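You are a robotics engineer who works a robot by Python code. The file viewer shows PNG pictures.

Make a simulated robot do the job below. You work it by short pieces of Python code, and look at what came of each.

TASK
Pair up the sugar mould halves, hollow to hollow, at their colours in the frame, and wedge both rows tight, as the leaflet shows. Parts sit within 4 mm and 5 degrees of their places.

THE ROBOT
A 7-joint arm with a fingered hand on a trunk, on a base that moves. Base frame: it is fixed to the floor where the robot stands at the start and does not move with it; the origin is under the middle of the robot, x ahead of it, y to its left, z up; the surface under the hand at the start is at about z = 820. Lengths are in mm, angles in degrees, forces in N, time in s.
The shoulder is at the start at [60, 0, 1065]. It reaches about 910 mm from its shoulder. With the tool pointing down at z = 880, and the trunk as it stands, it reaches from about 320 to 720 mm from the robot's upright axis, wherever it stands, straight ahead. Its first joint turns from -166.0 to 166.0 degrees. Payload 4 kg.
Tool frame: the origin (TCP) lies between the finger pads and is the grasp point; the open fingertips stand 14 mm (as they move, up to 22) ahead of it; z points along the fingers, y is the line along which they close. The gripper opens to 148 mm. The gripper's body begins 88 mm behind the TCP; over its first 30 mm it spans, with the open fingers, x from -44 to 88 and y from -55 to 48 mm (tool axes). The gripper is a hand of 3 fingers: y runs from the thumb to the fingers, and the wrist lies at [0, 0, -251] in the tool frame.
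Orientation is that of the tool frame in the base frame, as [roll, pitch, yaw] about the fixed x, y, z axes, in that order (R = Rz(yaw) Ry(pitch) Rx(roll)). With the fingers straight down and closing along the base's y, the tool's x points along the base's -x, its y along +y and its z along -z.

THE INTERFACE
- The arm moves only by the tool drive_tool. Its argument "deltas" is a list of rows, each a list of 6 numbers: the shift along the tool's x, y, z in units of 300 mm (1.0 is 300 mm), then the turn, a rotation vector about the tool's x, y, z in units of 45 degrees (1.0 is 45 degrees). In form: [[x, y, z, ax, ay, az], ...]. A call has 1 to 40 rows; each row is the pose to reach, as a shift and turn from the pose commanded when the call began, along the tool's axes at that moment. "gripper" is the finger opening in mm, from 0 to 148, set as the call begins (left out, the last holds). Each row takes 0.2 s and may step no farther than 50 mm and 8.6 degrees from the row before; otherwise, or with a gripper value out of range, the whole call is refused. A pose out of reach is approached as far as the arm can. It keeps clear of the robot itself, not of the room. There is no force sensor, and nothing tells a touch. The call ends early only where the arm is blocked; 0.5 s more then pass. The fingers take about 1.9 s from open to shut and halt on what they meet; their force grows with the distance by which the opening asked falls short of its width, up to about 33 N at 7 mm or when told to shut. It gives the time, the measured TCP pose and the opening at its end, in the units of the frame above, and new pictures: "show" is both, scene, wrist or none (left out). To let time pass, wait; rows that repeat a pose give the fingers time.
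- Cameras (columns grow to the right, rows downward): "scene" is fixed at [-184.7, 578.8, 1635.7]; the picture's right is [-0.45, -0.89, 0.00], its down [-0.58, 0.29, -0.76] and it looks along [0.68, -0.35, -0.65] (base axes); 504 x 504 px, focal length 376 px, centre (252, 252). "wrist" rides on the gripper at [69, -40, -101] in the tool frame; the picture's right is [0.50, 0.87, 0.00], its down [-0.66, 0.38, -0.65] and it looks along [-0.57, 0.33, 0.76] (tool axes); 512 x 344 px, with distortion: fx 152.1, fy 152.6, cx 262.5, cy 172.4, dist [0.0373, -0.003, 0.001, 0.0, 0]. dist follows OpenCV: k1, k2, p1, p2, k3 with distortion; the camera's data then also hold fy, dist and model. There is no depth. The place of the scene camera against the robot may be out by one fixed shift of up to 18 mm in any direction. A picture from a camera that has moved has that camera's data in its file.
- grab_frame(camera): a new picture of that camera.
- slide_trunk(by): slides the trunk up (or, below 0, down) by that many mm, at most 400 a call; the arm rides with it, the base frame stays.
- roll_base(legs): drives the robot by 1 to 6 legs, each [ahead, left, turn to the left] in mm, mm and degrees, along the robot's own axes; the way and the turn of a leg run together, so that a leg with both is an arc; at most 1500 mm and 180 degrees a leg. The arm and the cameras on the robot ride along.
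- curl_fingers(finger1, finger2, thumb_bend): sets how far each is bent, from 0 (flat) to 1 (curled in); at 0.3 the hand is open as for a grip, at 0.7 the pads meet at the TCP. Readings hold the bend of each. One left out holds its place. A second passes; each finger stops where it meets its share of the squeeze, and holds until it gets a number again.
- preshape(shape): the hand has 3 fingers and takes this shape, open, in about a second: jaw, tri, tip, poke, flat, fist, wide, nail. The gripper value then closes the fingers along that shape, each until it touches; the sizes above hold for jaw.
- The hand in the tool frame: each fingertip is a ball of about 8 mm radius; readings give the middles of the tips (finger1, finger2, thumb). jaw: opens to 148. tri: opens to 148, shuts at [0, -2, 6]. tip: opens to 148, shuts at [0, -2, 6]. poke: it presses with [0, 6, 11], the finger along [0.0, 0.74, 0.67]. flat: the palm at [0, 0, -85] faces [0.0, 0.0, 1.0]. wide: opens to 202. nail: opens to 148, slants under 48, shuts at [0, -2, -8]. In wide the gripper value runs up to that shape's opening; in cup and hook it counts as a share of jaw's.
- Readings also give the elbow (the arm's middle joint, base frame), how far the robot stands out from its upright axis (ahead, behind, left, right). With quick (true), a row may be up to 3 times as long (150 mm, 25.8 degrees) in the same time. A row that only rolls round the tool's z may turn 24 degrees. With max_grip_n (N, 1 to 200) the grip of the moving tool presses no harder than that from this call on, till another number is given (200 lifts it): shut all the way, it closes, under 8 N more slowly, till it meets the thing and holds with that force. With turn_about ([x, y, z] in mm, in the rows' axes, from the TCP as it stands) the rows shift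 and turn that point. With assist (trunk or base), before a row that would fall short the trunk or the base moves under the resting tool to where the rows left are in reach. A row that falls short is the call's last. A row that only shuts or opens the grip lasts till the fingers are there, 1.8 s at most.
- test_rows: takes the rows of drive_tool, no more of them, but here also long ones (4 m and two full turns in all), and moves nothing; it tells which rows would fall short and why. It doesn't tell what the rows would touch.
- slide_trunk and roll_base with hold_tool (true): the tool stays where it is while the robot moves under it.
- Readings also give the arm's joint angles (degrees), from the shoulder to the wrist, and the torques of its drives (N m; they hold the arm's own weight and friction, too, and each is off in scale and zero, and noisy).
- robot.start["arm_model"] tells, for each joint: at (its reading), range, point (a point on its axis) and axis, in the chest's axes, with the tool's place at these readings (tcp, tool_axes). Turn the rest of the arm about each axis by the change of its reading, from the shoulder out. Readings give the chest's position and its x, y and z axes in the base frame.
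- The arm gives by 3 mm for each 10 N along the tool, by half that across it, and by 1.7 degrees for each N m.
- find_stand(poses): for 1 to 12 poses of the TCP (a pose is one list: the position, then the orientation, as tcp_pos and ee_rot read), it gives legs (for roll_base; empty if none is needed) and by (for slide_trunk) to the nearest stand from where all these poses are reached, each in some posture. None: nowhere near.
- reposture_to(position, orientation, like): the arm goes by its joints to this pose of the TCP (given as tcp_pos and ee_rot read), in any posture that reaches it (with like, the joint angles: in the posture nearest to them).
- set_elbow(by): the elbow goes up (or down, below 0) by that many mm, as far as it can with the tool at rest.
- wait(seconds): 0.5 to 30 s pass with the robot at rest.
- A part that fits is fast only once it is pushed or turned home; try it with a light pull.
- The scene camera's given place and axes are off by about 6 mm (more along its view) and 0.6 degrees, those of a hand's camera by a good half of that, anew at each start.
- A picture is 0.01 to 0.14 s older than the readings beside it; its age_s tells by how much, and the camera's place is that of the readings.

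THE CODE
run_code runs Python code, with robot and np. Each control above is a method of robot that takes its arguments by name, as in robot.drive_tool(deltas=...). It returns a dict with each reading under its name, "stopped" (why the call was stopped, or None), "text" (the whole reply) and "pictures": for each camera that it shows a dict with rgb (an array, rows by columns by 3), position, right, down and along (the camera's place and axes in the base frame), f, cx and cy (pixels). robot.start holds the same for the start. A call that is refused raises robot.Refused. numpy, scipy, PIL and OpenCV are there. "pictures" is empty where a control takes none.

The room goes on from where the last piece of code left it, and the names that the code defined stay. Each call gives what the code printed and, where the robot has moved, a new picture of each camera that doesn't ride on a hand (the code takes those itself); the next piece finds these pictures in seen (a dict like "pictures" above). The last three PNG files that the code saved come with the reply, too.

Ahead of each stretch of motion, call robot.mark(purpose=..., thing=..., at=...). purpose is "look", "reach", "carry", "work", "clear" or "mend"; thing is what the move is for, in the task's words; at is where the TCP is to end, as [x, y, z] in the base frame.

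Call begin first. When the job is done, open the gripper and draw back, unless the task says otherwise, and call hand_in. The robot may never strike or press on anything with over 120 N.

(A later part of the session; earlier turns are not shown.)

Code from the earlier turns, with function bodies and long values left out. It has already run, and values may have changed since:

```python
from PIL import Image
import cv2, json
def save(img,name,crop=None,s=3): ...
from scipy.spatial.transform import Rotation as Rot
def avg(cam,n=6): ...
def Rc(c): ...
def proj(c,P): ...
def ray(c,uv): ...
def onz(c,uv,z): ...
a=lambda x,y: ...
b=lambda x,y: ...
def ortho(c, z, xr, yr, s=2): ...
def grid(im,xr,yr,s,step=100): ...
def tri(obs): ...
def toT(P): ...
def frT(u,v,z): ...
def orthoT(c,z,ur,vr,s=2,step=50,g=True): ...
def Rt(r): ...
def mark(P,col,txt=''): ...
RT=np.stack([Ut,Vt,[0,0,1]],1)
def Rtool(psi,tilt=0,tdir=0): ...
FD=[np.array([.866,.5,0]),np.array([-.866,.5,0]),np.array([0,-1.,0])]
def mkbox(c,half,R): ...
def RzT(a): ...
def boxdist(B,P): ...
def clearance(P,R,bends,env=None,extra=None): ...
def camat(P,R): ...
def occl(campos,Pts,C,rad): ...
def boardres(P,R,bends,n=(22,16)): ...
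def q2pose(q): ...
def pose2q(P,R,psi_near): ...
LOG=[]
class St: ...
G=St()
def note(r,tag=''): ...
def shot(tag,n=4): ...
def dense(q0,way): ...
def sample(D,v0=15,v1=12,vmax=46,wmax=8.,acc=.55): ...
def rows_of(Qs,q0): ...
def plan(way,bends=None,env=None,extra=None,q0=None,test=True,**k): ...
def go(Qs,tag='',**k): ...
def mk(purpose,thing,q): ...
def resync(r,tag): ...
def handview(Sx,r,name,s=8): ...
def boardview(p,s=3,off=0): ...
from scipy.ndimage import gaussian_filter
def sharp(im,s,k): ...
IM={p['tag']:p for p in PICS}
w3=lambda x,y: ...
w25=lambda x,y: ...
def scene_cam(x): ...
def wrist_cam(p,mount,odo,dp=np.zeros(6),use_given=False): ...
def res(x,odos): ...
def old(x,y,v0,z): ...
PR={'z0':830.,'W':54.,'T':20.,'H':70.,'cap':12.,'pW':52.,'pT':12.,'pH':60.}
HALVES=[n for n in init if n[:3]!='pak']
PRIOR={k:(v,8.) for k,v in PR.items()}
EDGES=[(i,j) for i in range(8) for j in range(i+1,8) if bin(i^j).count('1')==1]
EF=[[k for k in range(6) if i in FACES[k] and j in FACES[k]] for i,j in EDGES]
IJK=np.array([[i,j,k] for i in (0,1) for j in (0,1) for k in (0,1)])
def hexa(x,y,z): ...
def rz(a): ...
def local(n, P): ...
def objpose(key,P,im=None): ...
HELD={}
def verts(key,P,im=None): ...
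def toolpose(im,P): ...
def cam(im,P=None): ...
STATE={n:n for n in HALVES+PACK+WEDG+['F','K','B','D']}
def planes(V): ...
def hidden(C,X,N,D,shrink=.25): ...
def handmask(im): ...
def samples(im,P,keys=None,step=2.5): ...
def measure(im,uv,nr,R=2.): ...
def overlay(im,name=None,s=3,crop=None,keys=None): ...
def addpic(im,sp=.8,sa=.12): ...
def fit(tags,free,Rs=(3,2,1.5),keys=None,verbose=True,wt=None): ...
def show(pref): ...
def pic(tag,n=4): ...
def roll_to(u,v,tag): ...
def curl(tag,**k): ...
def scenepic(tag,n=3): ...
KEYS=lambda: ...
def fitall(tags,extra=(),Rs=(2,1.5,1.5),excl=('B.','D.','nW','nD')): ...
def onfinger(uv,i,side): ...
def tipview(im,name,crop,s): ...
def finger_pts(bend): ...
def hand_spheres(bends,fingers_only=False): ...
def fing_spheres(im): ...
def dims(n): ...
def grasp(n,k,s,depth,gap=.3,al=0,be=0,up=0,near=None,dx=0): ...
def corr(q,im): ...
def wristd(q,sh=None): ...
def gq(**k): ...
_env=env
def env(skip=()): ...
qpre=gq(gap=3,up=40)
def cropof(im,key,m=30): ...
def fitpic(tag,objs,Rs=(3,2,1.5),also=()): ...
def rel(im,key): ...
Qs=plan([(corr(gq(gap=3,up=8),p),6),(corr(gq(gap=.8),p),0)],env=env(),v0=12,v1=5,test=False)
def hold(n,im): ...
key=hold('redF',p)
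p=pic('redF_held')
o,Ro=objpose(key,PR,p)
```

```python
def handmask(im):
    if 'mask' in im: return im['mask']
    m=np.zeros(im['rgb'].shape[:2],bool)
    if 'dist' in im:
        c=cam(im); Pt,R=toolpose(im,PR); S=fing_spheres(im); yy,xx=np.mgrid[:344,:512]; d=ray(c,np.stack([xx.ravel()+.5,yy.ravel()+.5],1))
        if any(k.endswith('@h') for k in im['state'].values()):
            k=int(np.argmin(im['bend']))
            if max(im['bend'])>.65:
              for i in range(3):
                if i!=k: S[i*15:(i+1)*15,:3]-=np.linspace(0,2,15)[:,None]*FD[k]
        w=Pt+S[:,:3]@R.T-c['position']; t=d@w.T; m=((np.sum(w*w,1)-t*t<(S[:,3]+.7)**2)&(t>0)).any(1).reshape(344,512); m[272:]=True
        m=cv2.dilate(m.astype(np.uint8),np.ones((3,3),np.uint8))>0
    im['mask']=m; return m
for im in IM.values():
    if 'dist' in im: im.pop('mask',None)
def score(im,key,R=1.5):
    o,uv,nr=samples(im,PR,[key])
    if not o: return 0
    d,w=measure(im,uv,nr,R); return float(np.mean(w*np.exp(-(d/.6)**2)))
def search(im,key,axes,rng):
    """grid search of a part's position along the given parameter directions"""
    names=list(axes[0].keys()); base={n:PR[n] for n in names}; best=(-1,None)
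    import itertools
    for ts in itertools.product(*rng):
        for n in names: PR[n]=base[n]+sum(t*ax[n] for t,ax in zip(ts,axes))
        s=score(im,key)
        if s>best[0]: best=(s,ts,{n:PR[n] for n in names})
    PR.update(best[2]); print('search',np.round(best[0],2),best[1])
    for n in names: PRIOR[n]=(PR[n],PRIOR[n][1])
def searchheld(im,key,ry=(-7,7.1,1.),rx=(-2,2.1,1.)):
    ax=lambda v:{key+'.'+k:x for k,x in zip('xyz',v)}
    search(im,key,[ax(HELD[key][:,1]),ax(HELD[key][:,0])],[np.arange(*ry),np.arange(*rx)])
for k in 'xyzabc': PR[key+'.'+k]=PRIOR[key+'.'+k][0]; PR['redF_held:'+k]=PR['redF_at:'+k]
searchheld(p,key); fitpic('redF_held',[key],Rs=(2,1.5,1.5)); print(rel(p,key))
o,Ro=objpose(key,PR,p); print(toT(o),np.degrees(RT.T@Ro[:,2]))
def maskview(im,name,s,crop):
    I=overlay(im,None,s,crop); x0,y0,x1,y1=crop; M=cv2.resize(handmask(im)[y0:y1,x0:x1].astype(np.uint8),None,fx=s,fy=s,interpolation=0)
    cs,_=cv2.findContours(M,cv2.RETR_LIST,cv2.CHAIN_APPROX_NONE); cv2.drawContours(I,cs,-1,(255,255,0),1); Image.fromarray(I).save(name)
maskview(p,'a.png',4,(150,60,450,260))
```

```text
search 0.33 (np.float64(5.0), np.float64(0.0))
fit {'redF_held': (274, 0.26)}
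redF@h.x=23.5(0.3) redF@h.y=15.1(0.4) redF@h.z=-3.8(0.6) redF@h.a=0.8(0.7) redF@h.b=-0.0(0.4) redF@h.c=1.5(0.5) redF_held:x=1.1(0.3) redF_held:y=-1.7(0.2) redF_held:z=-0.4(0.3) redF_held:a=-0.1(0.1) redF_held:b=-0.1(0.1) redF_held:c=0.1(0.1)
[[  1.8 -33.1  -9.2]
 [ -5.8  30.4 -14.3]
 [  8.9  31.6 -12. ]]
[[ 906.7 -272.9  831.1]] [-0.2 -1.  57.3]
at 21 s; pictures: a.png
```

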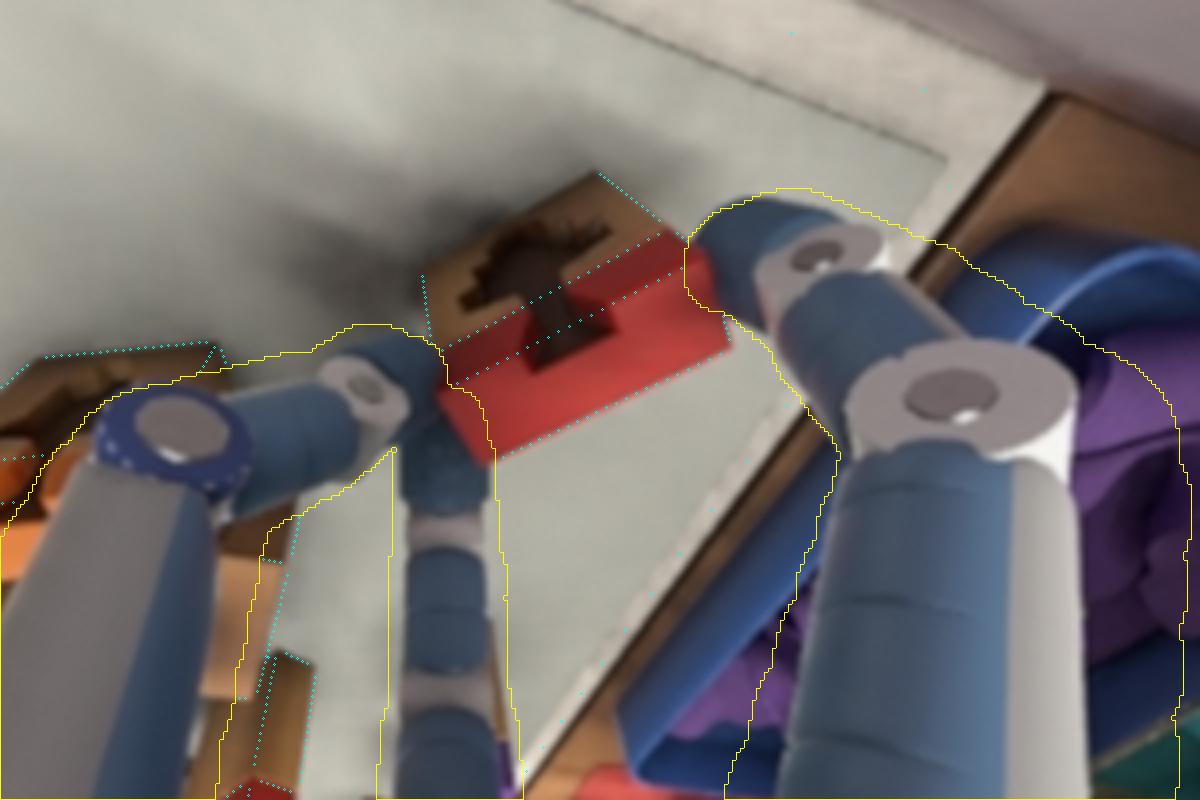

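```python
def heldpts(key):
    n=key.split('@')[0]; L=np.array(local(n,PR)); R=Rot.from_rotvec(np.radians([PR[key+'.'+k] for k in 'abc'])).as_matrix()@HELD[key]
    X=np.array([V[i]+(V[j]-V[i])*t for V in L for i,j in EDGES for t in np.linspace(0,1,7)])-[0,0,dims(n)[2]]
    X=X@R.T+[PR[key+'.'+k] for k in 'xyz']; return np.c_[X,np.zeros(len(X))]
def placeq(key,row,b_,a_,up=0,near=None,du=0,lean=0):
    """tool pose that stands the held part at b_ along the row (row=+1 far, -1 near), heading a_ in the frame"""
    n=key.split('@')[0]; o,RF=objpose('F',PR); Ro=RF@Rot.from_euler('x',-lean,degrees=True).as_matrix()@rz(a_); bot=o+RF@np.array([row*PR['F.pitch']/2+du,b_,PR['F.floor']+up])
    Rh=Rot.from_rotvec(np.radians([PR[key+'.'+k] for k in 'abc'])).as_matrix()@HELD[key]; R=Ro@Rh.T
    return pose2q(bot+Ro[:,2]*dims(n)[2]-R@np.array([PR[key+'.'+k] for k in 'xyz']),R,G.q[3] if near is None else near)
def inframe(im,key):
    o,Ro=objpose(key,PR,im); oF,RF=objpose('F',PR); n=key.split('@')[0]; bt=(o-oF)@RF-[0,0,PR['F.floor']]; Rl=RF.T@Ro; tp=bt+Rl[:,2]*dims(n)[2]
    row=np.sign(bt[0]); off=[row*PR['F.pitch']/2,0,0]; print(key,'bottom',bt-off,'top',tp-off,'heading %.1f'%np.degrees(np.arctan2(Rl[1,0],Rl[0,0]))); return bt-off
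CAL=['S0','S2','start','up','standL','leaf','leaf2','R0','R1','redF_pre','redF_at']
fitall(CAL,Rs=(1.5,1.5)); show(['','mo.','F.','od','redF_'])
qp=placeq(key,1,17,90,up=40); print(qp)
q0=G.q.copy(); hi=1005
way=[(q0+[-2,0,45,0,0,0],20),(np.r_[q0[0]-25,q0[1]+5,hi,q0[3]+4,q0[4]+2,q0[5]],45),(np.r_[qp[0]+15,qp[1]-3,hi+5,qp[3:]],45),(qp,0)]
Qs=plan(way,env=env(),extra=heldpts(key),v0=10)
print([wristd(q) for q in Qs])
```

```text
fit {'S0': (1258, 0.17), 'S2': (1300, 0.17), 'start': (664, 0.21), 'up': (731, 0.24), 'standL': (476, 0.23), 'leaf': (427, 0.45), 'leaf2': (476, 0.43), 'R0': (721, 0.24), 'R1': (658, 0.23), 'redF_pre': (357, 0.21), 'redF_at': (298, 0.2)}
z0=830.7(2.7) W=52.0(0.2) T=19.9(0.1) H=69.2(0.2) cap=16.1(0.2) pW=51.5(0.4) pT=14.1(0.4) pH=58.5(0.5) F.u=544.1(0.6) F.v=-185.0(0.6) F.a=0.2(0.1) F.pitch=93.8(0.2) F.gap=53.3(0.2) F.rail=8.9(0.2) F.floor=6.4(0.3) F.railH=38.3(0.2) F.wallH=60.3(0.5) F.wallT=15.6(0.3) F.blkH=60.3(0.3) F.b0=185.7(1.0) F.b1=191.8(0.4) F.b2=225.8(0.5) F.blkW=54.1(0.5) F.pl0=-24.7(0.4) F.pl1=234.6(0.5) F.plW=183.2(0.5) F.m0=19.7(0.5) F.mp=40.4(0.2) F.ml=30.5(0.4) F.mH=1.0(8.0) wW=39.8(0.4) wH=84.9(0.7) wT1=22.8(0.3) wT0=9.9(1.1) wS=-1.4(0.7) wZ=-0.2(0.7) nW=13.0(8.0) nD=6.0(8.0) mo.x=-2.6(0.6) mo.y=0.3(0.7) mo.z=2.3(2.6) mo.a=0.1(0.1) mo.b=-0.6(0.1) mo.c=0.1(0.1) od2.u=1.5(1.0) od2.v=0.0(0.9) od2.a=-0.0(0.1) redF_pre:x=0.4(0.5) redF_pre:y=0.2(0.4) redF_pre:z=-0.1(0.4) redF_pre:a=-0.1(0.1) redF_pre:b=-0.1(0.1) redF_pre:c=-0.0(0.1) redF_at:x=0.9(0.5) redF_at:y=-1.1(0.4) redF_at:z=0.2(0.5) redF_at:a=-0.1(0.1) redF_at:b=-0.0(0.1) redF_at:c=0.0(0.1) redF_held:x=1.1(0.3) redF_held:y=-1.7(0.2) redF_held:z=-0.4(0.3) redF_held:a=-0.1(0.1) redF_held:b=-0.1(0.1) redF_held:c=0.1(0.1)
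[ 564.4 -166.8  938.4   30.4    5.8    3.4]
13 rows; clear {'table': 6.2, 'F13': 6.5, 'F20': 8.1, 'F15': 8.1, 'wall': 15.3}
every row is in reach
[647.1, 646.7, 638.4, 616.4, 578.0, 538.1, 498.6, 459.3, 420.4, 381.1, 348.0, 336.3, 330.7]
at 21 s; pictures: scene
```

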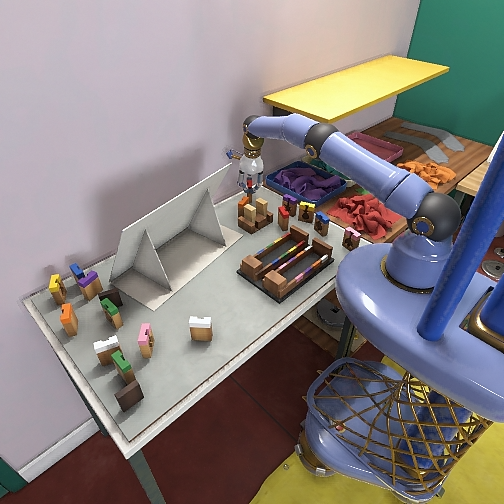

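```python
mk('carry','red mould half',placeq(key,1,17,90))
go(Qs,'carry'); p=pic('redF_over')
searchheld(p,key,(-2,2.1,1),(-2,2.1,1)); fitpic('redF_over',[key]); inframe(p,key); print(rel(p,key), G.r['fingertips'])
overlay(p,'a.png',4,(100,0,480,270))
```

```text
carry t 23.8 stop None meas [ 564.8 -167.7  938.9   30.6    5.6    3.1] err [ 0.4 -0.9  0.5  0.2 -0.2 -0.3] q [-11.5, 16.7, -10.9, 133.0, 14.6, 25.5, 47.0] chest z 1136.5
search 0.45 (np.float64(-2.0), np.float64(1.0))
fit {'redF_over': (589, 0.24)}
redF@h.x=24.5(0.3) redF@h.y=15.3(0.4) redF@h.z=-3.2(0.6) redF@h.a=1.5(0.3) redF@h.b=0.9(0.4) redF@h.c=0.7(0.4) redF_over:x=-1.1(0.1) redF_over:y=0.3(0.1) redF_over:z=-0.3(0.1) redF_over:a=-0.1(0.1) redF_over:b=0.0(0.1) redF_over:c=-0.1(0.0)
redF@h bottom [ 2.4 18.4 38.3] top [  2.7  16.6 107.4] heading 89.6
[[  0.8 -32.   -8.9]
 [ -5.9  31.6 -13.3]
 [  7.6  31.5 -10.8]] [[51.3, 30.7, 9.0], [-6.9, 3.9, 6.7], [0.3, -7.7, 4.6]]
at 24 s; pictures: scene, a.png
```

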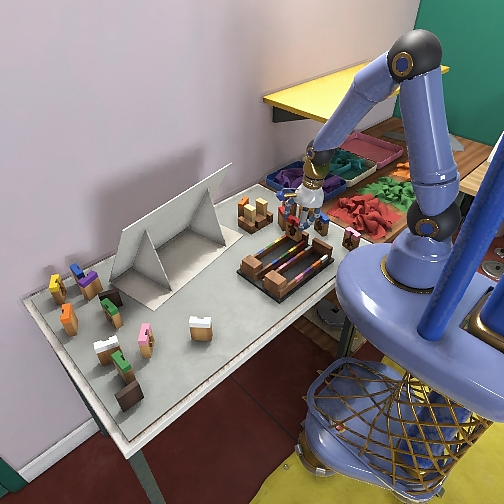

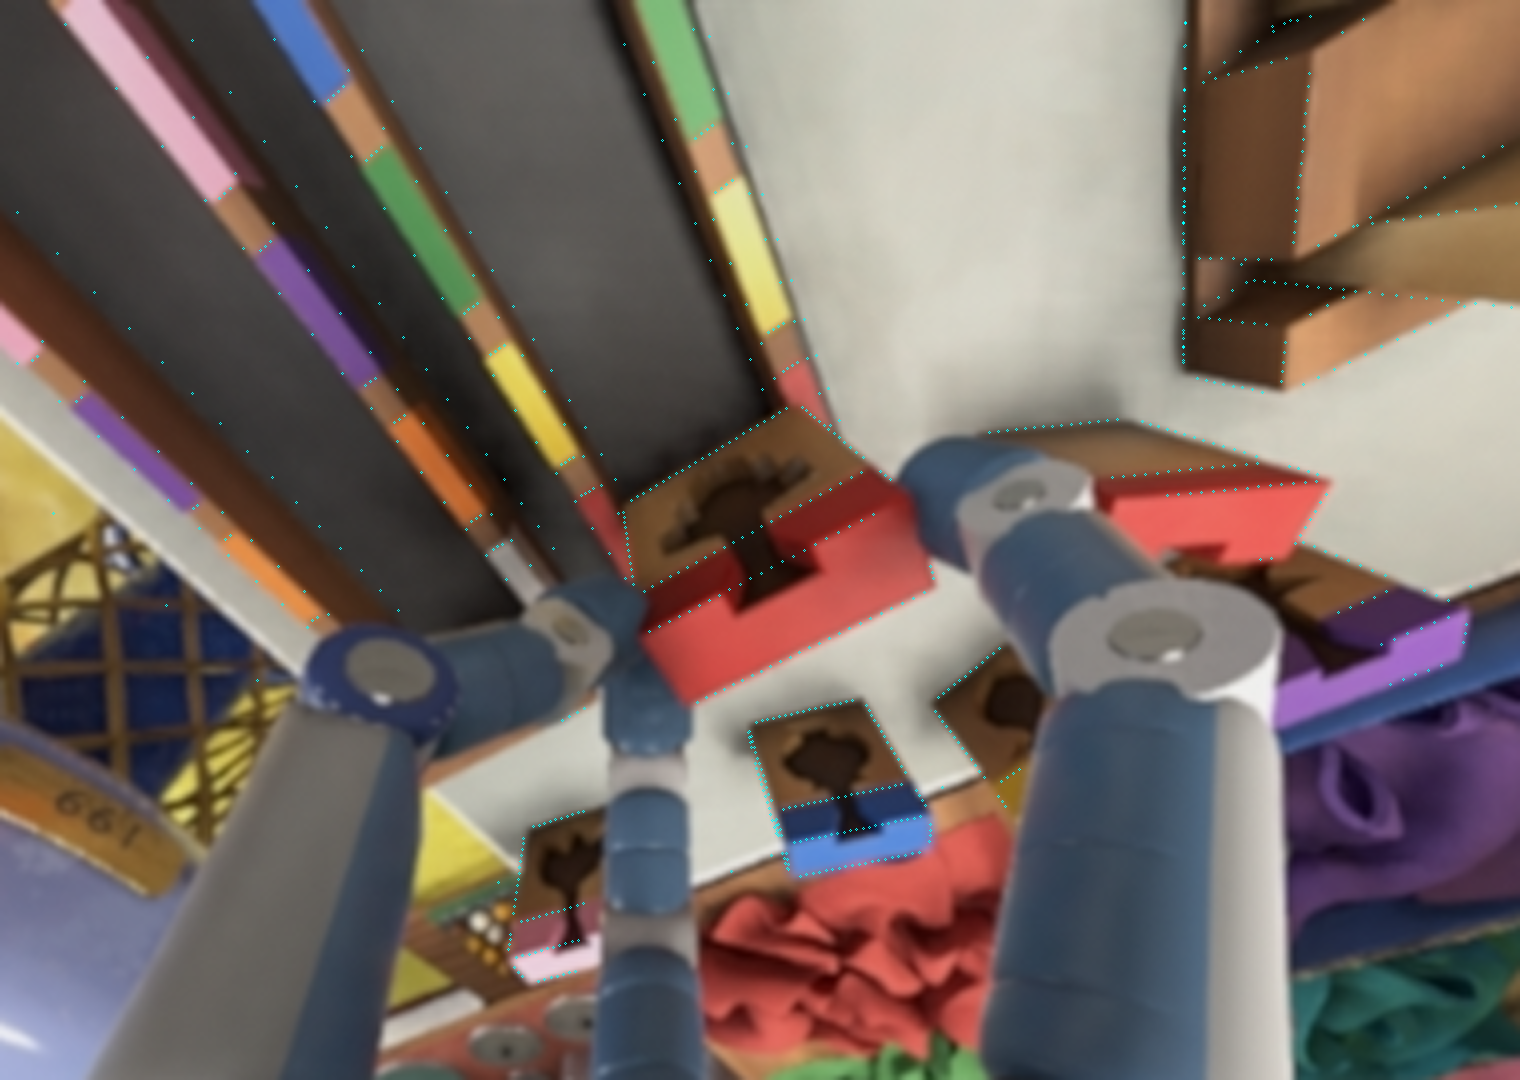

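```python
import inspect
PR['F.mo']=.4; PRIOR['F.mo']=(.4,.5); PR['F.md']=10.; PRIOR['F.md']=(10,4); PR['F.mH']=.4; PRIOR['F.mH']=(.4,.5)
_local=local
def local(n,P):
    o=_local(n,P)
    if n=='F':
        for i,V in enumerate(o):
            if np.ptp(V[:,2])<1:
                V[:,0]+=(IJK[:,0]*2-1)*P['F.mo']; V[:,2]=P['F.railH']+np.where(IJK[:,2]==1,P['F.mH'],-P['F.md'])
    return o
def samples(im,P,keys=None,step=2.5):
    c=cam(im,P); C=c['position']; ks=list(im['state'].values()); VV=[verts(k,P,im) for k in ks]; N,D=planes(np.concatenate(VV)); out=[]; off=0
    for k,V in zip(ks,VV):
        for bi in range(len(V)):
            if keys is not None and k not in keys: continue
            front=N[off+bi]@C-D[off+bi]; n=k.split('@')[0]; ismark=n=='F' and abs(V[bi,1,2]-V[bi,0,2])<22 and bi>0
            for (i,j),ef in zip(EDGES,EF):
                if front[ef].max()<=0: continue
                if n in HALVES and bi==0 and IJK[i,2]==1 and IJK[j,2]==1: continue
                if n=='D' and (IJK[i,2]==0 or IJK[j,2]==0): continue
                if ismark and (IJK[i,2]==0 or IJK[j,2]==0): continue
                ts=np.linspace(0,1,9); X=V[bi,i]+(V[bi,j]-V[bi,i])*ts[:,None]; dd=(X-C)/np.linalg.norm(X-C,axis=1)[:,None]
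                if (dd@c['along']).max()<.42: continue
                Lp=np.arccos(np.clip(dd[0]@dd[-1],-1,1))*c['f']
                if Lp<2: continue
                mm=int(np.clip(round((Lp-2)/step),1,70 if n=='F' else 24)); e=min(1.5/Lp,.3); ts=e+(1-2*e)*(np.arange(mm)+.5)/mm
                if n=='F' and not ismark and bi>0 and IJK[i,2]==1 and IJK[j,2]==1 and np.linalg.norm(V[bi,j]-V[bi,i])>200:
                    bb=ts*P['F.b2']; ts=ts[(bb>158)|(np.abs(bb%40-20)>16.5)]
                out+=[(k,bi,i,j,t,V[bi,i]+(V[bi,j]-V[bi,i])*t,V[bi,j]-V[bi,i]) for t in ts]
        off+=len(V)
    if not out: return [],np.zeros((0,2)),np.zeros((0,2))
    X=np.array([o[5] for o in out]); Dn=np.array([o[6] for o in out]); Dn/=np.linalg.norm(Dn,axis=1)[:,None]
    ok=((X-C)@c['along']/np.linalg.norm(X-C,axis=1)>.42)&~hidden(C,X,N,D); uv=proj(c,X); tg=proj(c,X+Dn*.3)-uv; tg/=np.linalg.norm(tg,axis=1)[:,None]+1e-12
    Hh_,Ww=im['rgb'].shape[:2]; ok&=(uv[:,0]>4)&(uv[:,0]<Ww-4)&(uv[:,1]>4)&(uv[:,1]<Hh_-4)
    idx=np.where(ok)[0]; idx=idx[~handmask(im)[uv[idx,1].astype(int),uv[idx,0].astype(int)]]
    return [out[i] for i in idx],uv[idx],np.stack([-tg[idx,1],tg[idx,0]],1)
_env2=env
def env(skip=()):
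    E=_env2(skip); return {k:B for k,B in E.items() if not(k[0]=='F' and k!='F0' and B[1][2]<11)}
CAL+=['redF_over']
PR['mo.f']=0.; PRIOR['mo.f']=(0,.5)
bak=dict(PR)
for GAM in (2.2,1.):
    PR.update(bak); fitall(CAL,Rs=(1.5,1.5,1.2)); show(['','mo.','F.','redF_o']); inframe(p,key)
overlay(p,'a.png',8,(190,40,370,190))
```

```text
fit {'S0': (1165, 0.15), 'S2': (1206, 0.15), 'start': (674, 0.18), 'up': (696, 0.18), 'standL': (432, 0.18), 'leaf': (377, 0.35), 'leaf2': (395, 0.3), 'R0': (655, 0.19), 'R1': (618, 0.19), 'redF_pre': (365, 0.15), 'redF_at': (273, 0.11), 'redF_over': (714, 0.13)}
z0=831.5(1.9) W=52.1(0.2) T=19.9(0.1) H=69.9(0.2) cap=16.5(0.2) pW=52.0(0.5) pT=14.5(0.4) pH=59.2(0.5) F.u=543.6(0.6) F.v=-185.5(0.6) F.a=0.2(0.1) F.pitch=94.0(0.2) F.gap=54.7(0.2) F.rail=7.4(0.2) F.floor=3.0(0.3) F.railH=39.4(0.2) F.wallH=61.2(0.5) F.wallT=15.2(0.3) F.blkH=61.5(0.3) F.b0=184.8(1.3) F.b1=192.6(0.5) F.b2=226.5(0.5) F.blkW=53.4(0.5) F.pl0=-24.6(0.5) F.pl1=235.2(0.5) F.plW=182.9(0.4) F.m0=20.6(0.4) F.mp=40.2(0.1) F.ml=30.0(0.2) F.mH=0.5(0.2) wW=39.5(0.4) wH=85.8(0.8) wT1=22.2(0.3) wT0=9.1(0.8) wS=-0.4(0.5) wZ=-0.2(0.7) nW=13.0(8.0) nD=6.0(8.0) mo.x=-1.7(0.7) mo.y=-0.1(0.6) mo.z=1.1(1.8) mo.a=0.2(0.1) mo.b=-0.6(0.1) mo.c=0.1(0.1) redF_over:x=-0.8(0.5) redF_over:y=-0.1(0.5) redF_over:z=0.2(0.4) redF_over:a=0.0(0.1) redF_over:b=-0.0(0.1) redF_over:c=-0.1(0.1) F.mo=0.2(0.1) F.md=10.0(4.0) mo.f=0.2(0.2)
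redF@h bottom [ 2.5 18.6 42.2] top [  2.7  17.6 112.2] heading 90.0
fit {'S0': (1212, 0.15), 'S2': (1251, 0.16), 'start': (740, 0.24), 'up': (744, 0.26), 'standL': (461, 0.2), 'leaf': (364, 0.35), 'leaf2': (406, 0.41), 'R0': (692, 0.25), 'R1': (656, 0.24), 'redF_pre': (374, 0.22), 'redF_at': (304, 0.18), 'redF_over': (783, 0.17)}
z0=831.7(1.9) W=51.9(0.2) T=19.9(0.1) H=69.3(0.2) cap=16.0(0.2) pW=51.4(0.4) pT=14.0(0.4) pH=58.6(0.5) F.u=544.0(0.6) F.v=-184.9(0.6) F.a=0.2(0.1) F.pitch=94.1(0.2) F.gap=54.6(0.2) F.rail=7.6(0.1) F.floor=5.9(0.3) F.railH=38.3(0.3) F.wallH=60.5(0.4) F.wallT=15.7(0.3) F.blkH=60.6(0.3) F.b0=185.0(0.9) F.b1=191.7(0.4) F.b2=225.8(0.5) F.blkW=54.1(0.5) F.pl0=-24.6(0.5) F.pl1=234.0(0.5) F.plW=182.0(0.4) F.m0=19.7(0.4) F.mp=40.3(0.1) F.ml=30.1(0.2) F.mH=0.6(0.2) wW=39.9(0.4) wH=84.9(0.7) wT1=22.7(0.3) wT0=8.5(0.7) wS=-0.6(0.4) wZ=0.0(0.7) nW=13.0(8.0) nD=6.0(8.0) mo.x=-2.5(0.7) mo.y=0.2(0.6) mo.z=1.2(1.8) mo.a=0.2(0.1) mo.b=-0.6(0.1) mo.c=0.1(0.1) redF_over:x=-0.7(0.5) redF_over:y=0.0(0.5) redF_over:z=0.0(0.4) redF_over:a=0.0(0.1) redF_over:b=0.0(0.1) redF_over:c=-0.0(0.1) F.mo=0.5(0.1) F.md=10.0(4.0) mo.f=0.0(0.2)
redF@h bottom [ 2.5 18.4 39. ] top [  2.9  16.6 108.3] heading 89.7
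at 24 s; pictures: a.png
```

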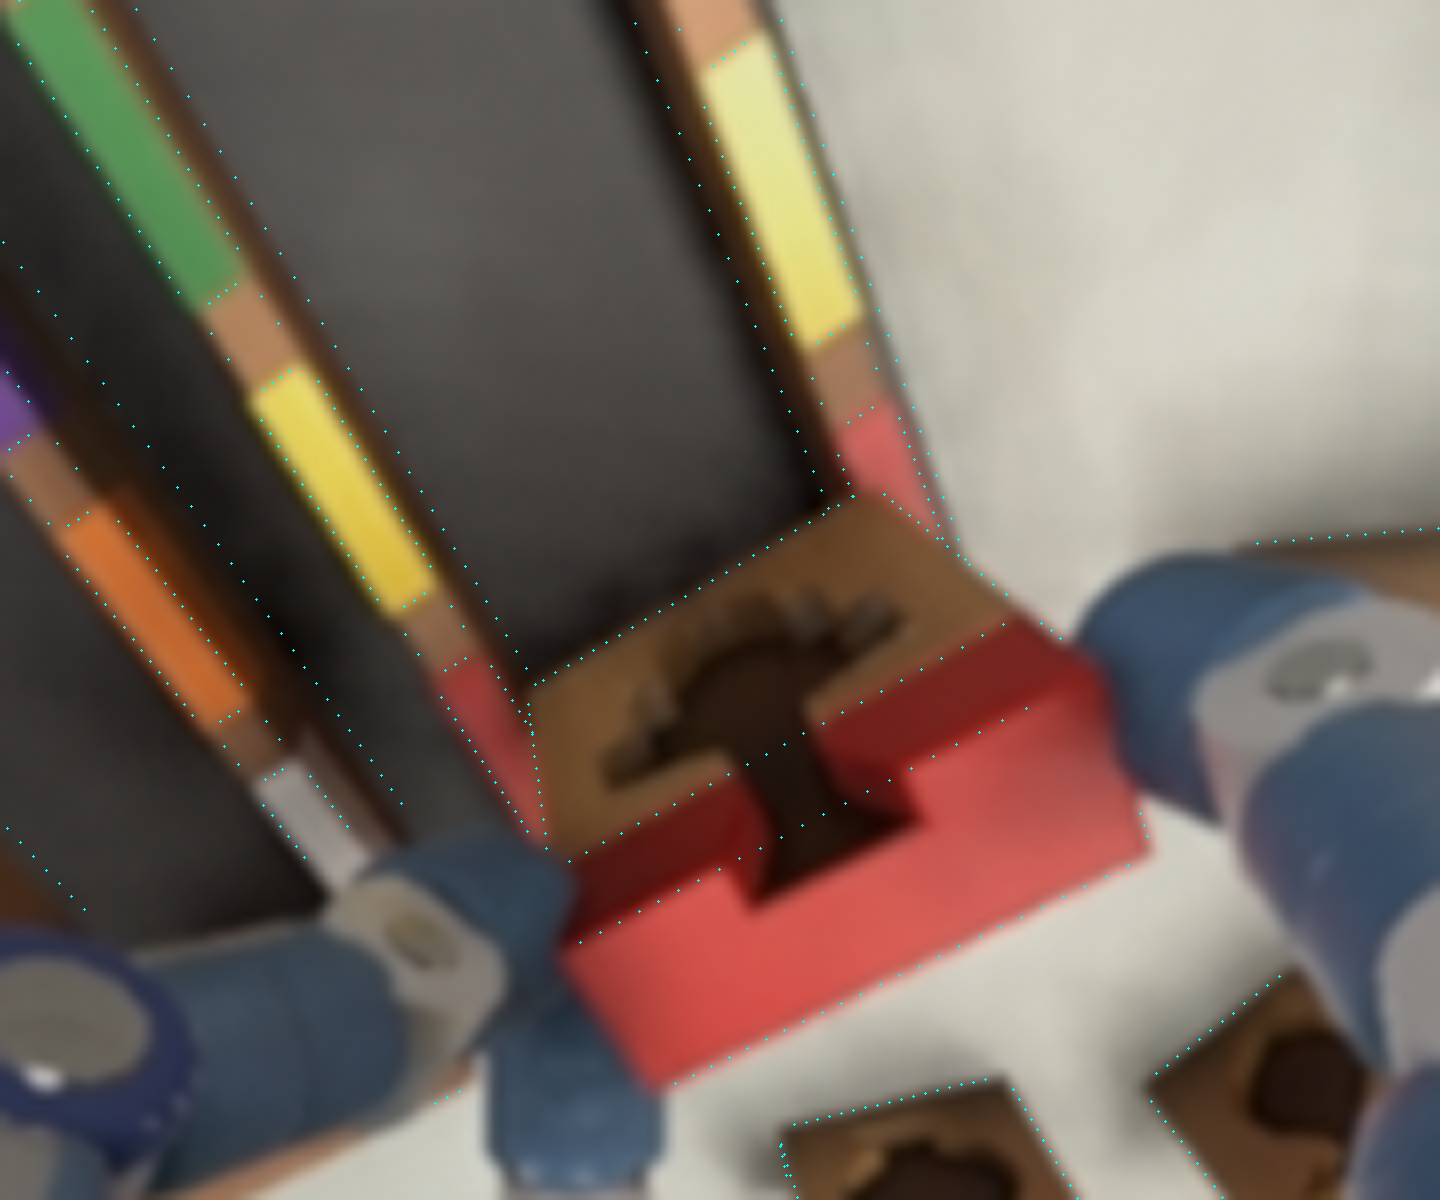

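```python
def measure(im,uv,nr,R=2.):
    if im.get('gam')!='h': im['lin']=((np.clip(im['rgb'],0,255)/255)**2.2).astype(np.float32); im['gam']='h'
    s=np.arange(-R-1,R+1.01,.25); tg=np.stack([nr[:,1],-nr[:,0]],1); prof=0
    for t in (-1,0,1):
        Q=uv[:,None]+s[None,:,None]*nr[:,None]+t*tg[:,None]-.5
        prof=prof+cv2.remap(im['lin'],Q[...,0].astype(np.float32),Q[...,1].astype(np.float32),cv2.INTER_CUBIC,borderMode=cv2.BORDER_REPLICATE)/3
    pg=255*np.clip(prof,0,1)**(1/2.2); gg=np.linalg.norm(pg[:,4:]-pg[:,:-4],axis=2)
    g=np.linalg.norm(prof[:,4:]-prof[:,:-4],axis=2); s=s[2:-2]; g=gaussian_filter(g,(0,1),mode='nearest')
    pk=np.zeros_like(g,bool); pk[:,1:-1]=(g[:,1:-1]>=g[:,2:])&(g[:,1:-1]>g[:,:-2])
    sc=np.where(pk,gg*np.exp(-.5*(s/(R*.7))**2),0); k=np.clip(sc.argmax(1),1,len(s)-2); ii=np.arange(len(k))
    gm,g0,gp=g[ii,k-1],g[ii,k],g[ii,k+1]; d=s[k]+.25*np.clip(.5*(gm-gp)/(gm-2*g0+gp-1e-12),-1,1)
    return d,np.where(sc.max(1)>0,np.clip((gg[ii,k]-5)/22,0,1),0)
for k,v,s_ in (('W',52,.1),('T',20,.1),('H',70,.15),('F.mp',40,.1),('F.m0',20,.3),('F.ml',30,.2),('F.floor',7,1.)): PRIOR[k]=(v,s_)
PR['F.floor']=7.
fitall(CAL,Rs=(1.5,1.5,1.2)); show(['','mo.','F.','redF_o']); inframe(p,key)
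Qs=plan([(corr(placeq(key,1,17,90,up=PR['F.railH']-PR['F.floor']+2.5),p),0)],env=env(),extra=heldpts(key),v0=4,v1=4,test=False)
go(Qs,'centre'); p=pic('redF_over2'); fitpic('redF_over2',[key],Rs=(2,1.5,1.2),also=['redF_over']); inframe(p,key)
```

```text
fit {'S0': (1205, 0.15), 'S2': (1246, 0.15), 'start': (711, 0.21), 'up': (722, 0.19), 'standL': (452, 0.18), 'leaf': (379, 0.34), 'leaf2': (413, 0.33), 'R0': (676, 0.23), 'R1': (656, 0.23), 'redF_pre': (369, 0.14), 'redF_at': (306, 0.11), 'redF_over': (801, 0.14)}
z0=831.6(1.8) W=52.0(0.1) T=20.0(0.1) H=70.1(0.1) cap=16.4(0.2) pW=51.9(0.4) pT=14.5(0.4) pH=59.4(0.4) F.u=543.7(0.6) F.v=-184.8(0.6) F.a=0.2(0.1) F.pitch=94.1(0.2) F.gap=55.0(0.2) F.rail=7.2(0.1) F.floor=7.1(0.2) F.railH=39.7(0.2) F.wallH=61.5(0.4) F.wallT=15.5(0.3) F.blkH=61.7(0.3) F.b0=185.0(0.9) F.b1=192.0(0.4) F.b2=225.9(0.4) F.blkW=53.3(0.4) F.pl0=-25.1(0.4) F.pl1=233.3(0.4) F.plW=182.6(0.4) F.m0=20.2(0.2) F.mp=40.1(0.1) F.ml=30.0(0.1) F.mH=0.5(0.1) wW=39.4(0.4) wH=85.7(0.5) wT1=22.2(0.3) wT0=8.7(0.7) wS=-0.2(0.5) wZ=-0.1(0.5) nW=13.0(8.0) nD=6.0(8.0) mo.x=-2.0(0.6) mo.y=0.1(0.6) mo.z=0.9(1.8) mo.a=0.2(0.1) mo.b=-0.6(0.1) mo.c=0.1(0.1) redF_over:x=-0.6(0.5) redF_over:y=-0.1(0.5) redF_over:z=0.5(0.4) redF_over:a=0.1(0.1) redF_over:b=0.0(0.1) redF_over:c=-0.1(0.1) F.mo=0.3(0.1) F.md=10.0(4.0) mo.f=0.2(0.2)
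redF@h bottom [ 2.7 18.1 38.1] top [  2.9  16.9 108.2] heading 90.0
1 rows; clear {'F15': 1.9, 'F20': 2.6, 'F13': 7.2, 'F8': 33.0, 'F1': 33.7}
centre t 24.4 stop None meas [ 563.4 -167.   936.1   30.5    6.     2.2] err [ 1.8 -0.1  0.8  0.1  0.  -0.2] q [-12.7, 16.9, -11.5, 133.7, 13.5, 24.3, 48.5] chest z 1136.4
fit {'redF_over2': (781, 0.14), 'redF_over': (796, 0.14)}
redF@h.x=24.9(0.2) redF@h.y=15.1(0.3) redF@h.z=-4.7(0.4) redF@h.a=1.0(0.2) redF@h.b=0.7(0.3) redF@h.c=0.4(0.3) redF_over2:x=-0.7(0.1) redF_over2:y=-1.3(0.1) redF_over2:z=0.3(0.1) redF_over2:a=0.1(0.1) redF_over2:b=0.1(0.0) redF_over2:c=0.1(0.0)
redF@h bottom [ 1.2 16.9 35.2] top [  1.   16.6 105.3] heading 90.0
at 24 s; pictures: scene
```

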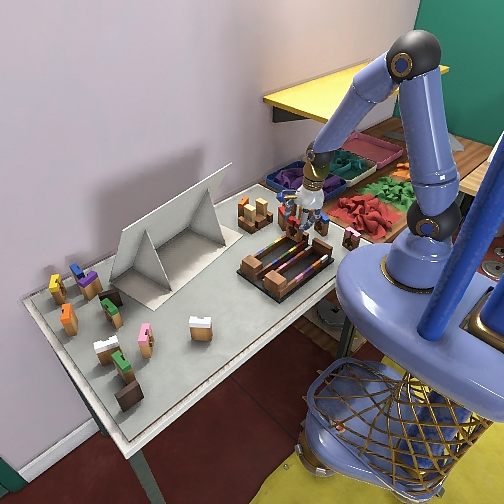

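```python
Qs=np.array([corr(placeq(key,1,17,90,up=u_),p) for u_ in (34,29,21,12,5,1.5,0)])
go(Qs,'lower'); p=pic('redF_down'); fitpic('redF_down',[key],Rs=(2.5,1.5,1.2)); inframe(p,key); print(rel(p,key))
print([l[1]['joint torques'] for l in LOG[-3:]])
overlay(p,'a.png',5,(150,30,400,220))
```

```text
lower t 26.1 stop None meas [ 560.7 -166.   904.2   30.5    6.     2.2] err [ 0.2  0.6  4.   0.1  0.2 -0. ] q [-10.0, 22.0, -8.4, 134.7, 17.0, 18.1, 45.2] chest z 1136.5
fit {'redF_down': (795, 0.13)}
redF@h.x=25.3(0.4) redF@h.y=15.0(0.5) redF@h.z=-6.3(0.8) redF@h.a=1.3(0.5) redF@h.b=0.2(0.9) redF@h.c=0.5(0.7) redF_down:x=0.3(0.1) redF_down:y=-0.9(0.1) redF_down:z=0.0(0.1) redF_down:a=0.1(0.0) redF_down:b=-0.1(0.0) redF_down:c=0.0(0.0)
redF@h bottom [-0.9 18.1  4.9] top [-0.6 18.  74.9] heading 89.8
[[  1.  -31.9 -11.1]
 [ -6.2  31.7 -16.9]
 [  5.9  31.5 -14.4]]
[[0.5, -11.22, 0.17, -4.23, 0.1, -0.02, 0.05], [-0.1, -10.55, -0.28, -4.1, -0.03, -0.14, 0.09], [0.59, -10.33, 0.36, -2.85, 0.06, -0.15, 0.02]]
at 26 s; pictures: scene, a.png
```

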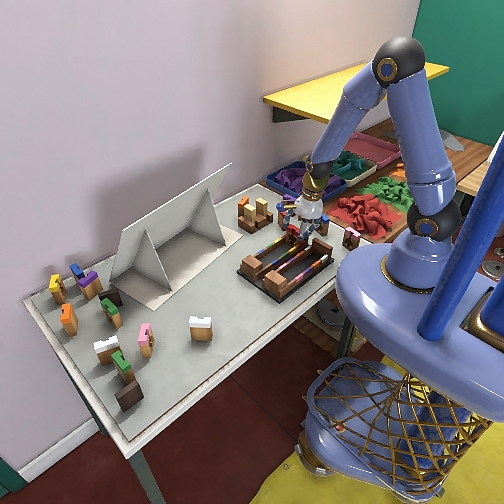

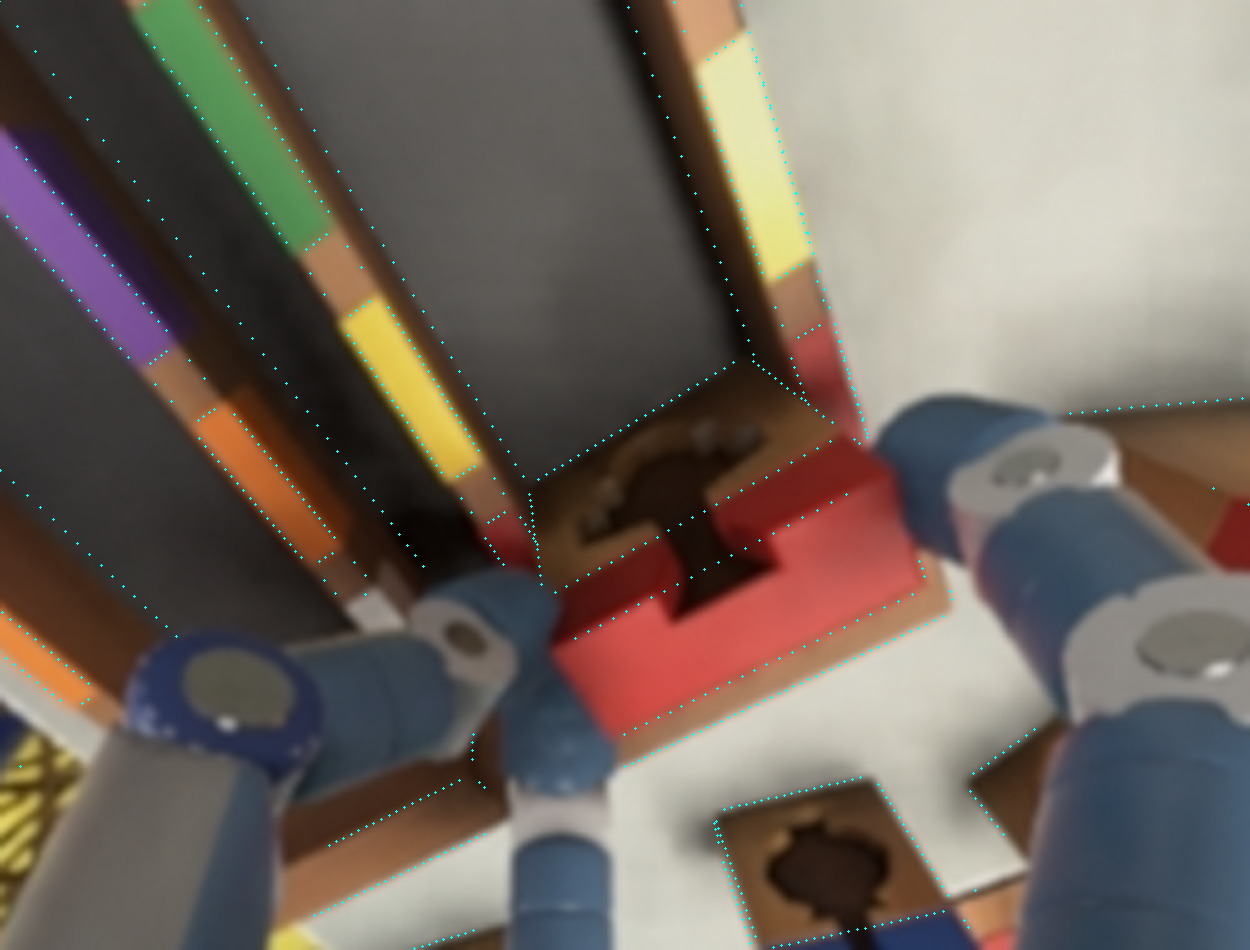

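```python
PR['F.floor']=12.; PRIOR['F.floor']=(12,.5)
def setdown(n,im):
    key=STATE[n]; o,Ro=objpose(key,PR,im); k2=n+'@f'; c=toT(o+Ro[:,2]*dims(n)[2]/2)[0]; x=RT.T@Ro[:,0]
    for k,v,s_ in (('u',c[0],2),('v',c[1],3),('a',np.degrees(np.arctan2(x[1],x[0])),2)): PR[k2+'.'+k]=float(v); PRIOR[k2+'.'+k]=(float(v),s_)
    STATE[n]=k2; return k2
def where(k2):
    oF,RF=objpose('F',PR); o,Ro=objpose(k2,PR); x=(o-oF)@RF; row=np.sign(x[0]); return np.array([x[0]-row*PR['F.pitch']/2,x[1],PR[k2+'.a']-PR['F.a']])
mk('clear','red mould half',G.q+[-4,0,45,0,0,0])
curl('open',finger1=.35,finger2=.685,thumb_bend=.685)
k2=setdown('redF',p); p=pic('redF_rel'); fitpic('redF_rel',[k2],Rs=(3,2,1.2)); print(where(k2),rel(p,k2))
overlay(p,'a.png',5,(150,30,400,220))
```

```text
open t 27.1 stop None meas [ 560.  -166.   903.8   30.6    5.9    2.4] err [-0.5  0.6  3.6  0.2  0.1  0.1] q [-10.0, 22.2, -8.3, 134.6, 17.0, 18.1, 45.2] chest z 1136.4
  bend [0.35, 0.68, 0.68] tips [[63.3, 35.9, 6.4], [-10.0, 6.0, 6.9], [0.0, -12.0, 7.1]] open 63.9
fit {'redF_rel': (848, 0.17)}
redF@f.u=590.7(0.2) redF@f.v=-166.9(0.1) redF@f.a=91.2(0.3) redF_rel:x=0.8(0.1) redF_rel:y=-0.7(0.1) redF_rel:z=-0.8(0.1) redF_rel:a=-0.1(0.0) redF_rel:b=-0.0(0.0) redF_rel:c=-0.0(0.0)
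[ 0.  17.7 91. ] [[  1.2 -43.9  -9.5]
 [ -8.6  34.2 -18.5]
 [ 12.   34.3 -18. ]]
at 27 s; pictures: scene, a.png
```

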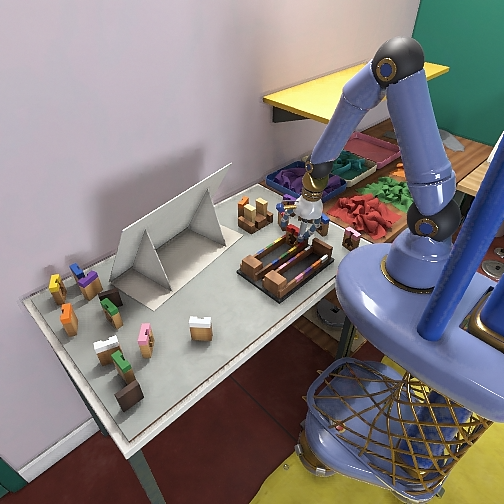

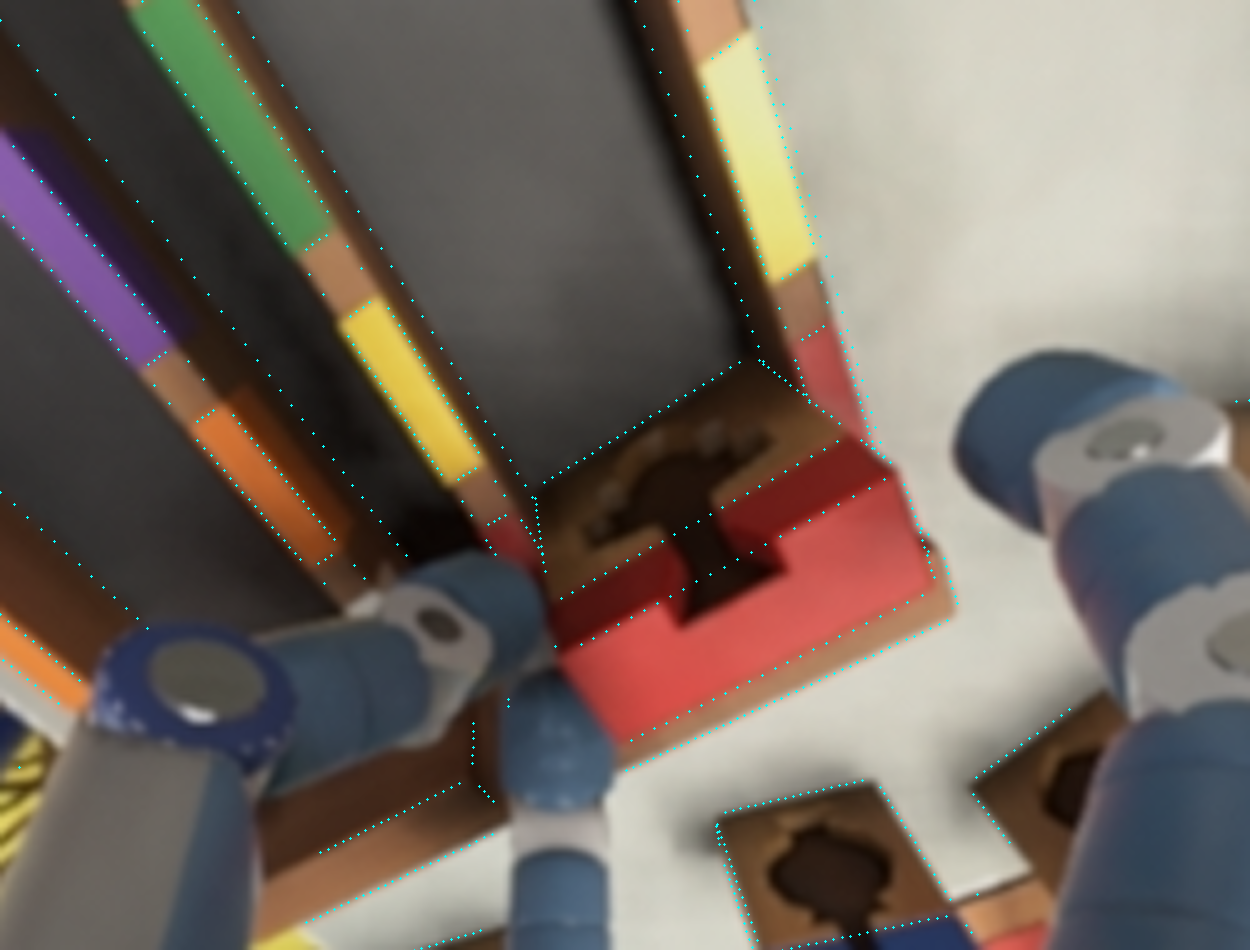

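```python
PRIOR['F.floor']=(10,3)
PR['redF@f.z']=0.;PRIOR['redF@f.z']=(0,5)
fit(['redF_rel'],['redF@f.u','redF@f.v','redF@f.a','redF@f.z']+['redF_rel:'+k for k in 'xyzabc'],Rs=(2,1.5,1.2),keys=set(STATE.values())-{'B','D'}); show(['redF@f','redF_rel'])
print(G.r['joint torques'])
PR['F.floor']+=PR.pop('redF@f.z'); fitall(CAL+['redF_rel'],Rs=(1.5,1.2)); show(['','mo.','F.','redF@f'])
print(where(k2),rel(p,k2))
overlay(p,'a.png',10,(240,90,360,200))
```

```text
fit {'redF_rel': (843, 0.16)}
redF@f.u=590.7(0.3) redF@f.v=-166.9(0.4) redF@f.a=91.2(0.3) redF_rel:x=0.8(0.1) redF_rel:y=-0.7(0.1) redF_rel:z=-0.8(0.1) redF_rel:a=-0.1(0.0) redF_rel:b=-0.0(0.0) redF_rel:c=-0.0(0.0) redF@f.z=0.0(0.7)
[0.18, -11.39, 0.02, -3.58, -0.01, -0.06, 0.08]
fit {'S0': (1218, 0.14), 'S2': (1263, 0.14), 'start': (687, 0.19), 'up': (684, 0.19), 'standL': (448, 0.17), 'leaf': (374, 0.28), 'leaf2': (416, 0.24), 'R0': (675, 0.2), 'R1': (648, 0.2), 'redF_pre': (397, 0.14), 'redF_at': (313, 0.11), 'redF_over': (846, 0.14), 'redF_rel': (876, 0.15)}
z0=832.0(1.8) W=52.0(0.1) T=19.9(0.1) H=70.0(0.1) cap=16.4(0.1) pW=51.9(0.4) pT=14.5(0.4) pH=59.3(0.4) F.u=543.6(0.6) F.v=-184.9(0.5) F.a=0.1(0.1) F.pitch=94.0(0.1) F.gap=54.4(0.1) F.rail=7.5(0.1) F.floor=11.6(0.2) F.railH=39.5(0.2) F.wallH=61.4(0.3) F.wallT=15.3(0.2) F.blkH=61.6(0.2) F.b0=184.6(0.7) F.b1=192.2(0.4) F.b2=226.0(0.3) F.blkW=53.4(0.4) F.pl0=-24.8(0.4) F.pl1=234.5(0.4) F.plW=179.4(0.3) F.m0=20.3(0.2) F.mp=40.1(0.1) F.ml=30.0(0.1) F.mH=0.6(0.1) wW=39.5(0.4) wH=85.7(0.4) wT1=22.2(0.3) wT0=8.7(0.6) wS=-0.3(0.4) wZ=-0.1(0.4) nW=13.0(8.0) nD=6.0(8.0) mo.x=-2.0(0.6) mo.y=0.0(0.6) mo.z=1.0(1.8) mo.a=0.3(0.1) mo.b=-0.6(0.1) mo.c=0.1(0.1) F.mo=0.2(0.1) F.md=10.0(4.0) mo.f=0.2(0.1) redF@f.u=590.5(0.6) redF@f.v=-167.1(0.5) redF@f.a=91.1(0.4)
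[-0.  17.7 91. ] [[  1.4 -43.9  -9.3]
 [ -8.6  34.2 -18.4]
 [ 12.   34.3 -17.8]]
at 27 s; pictures: a.png
```

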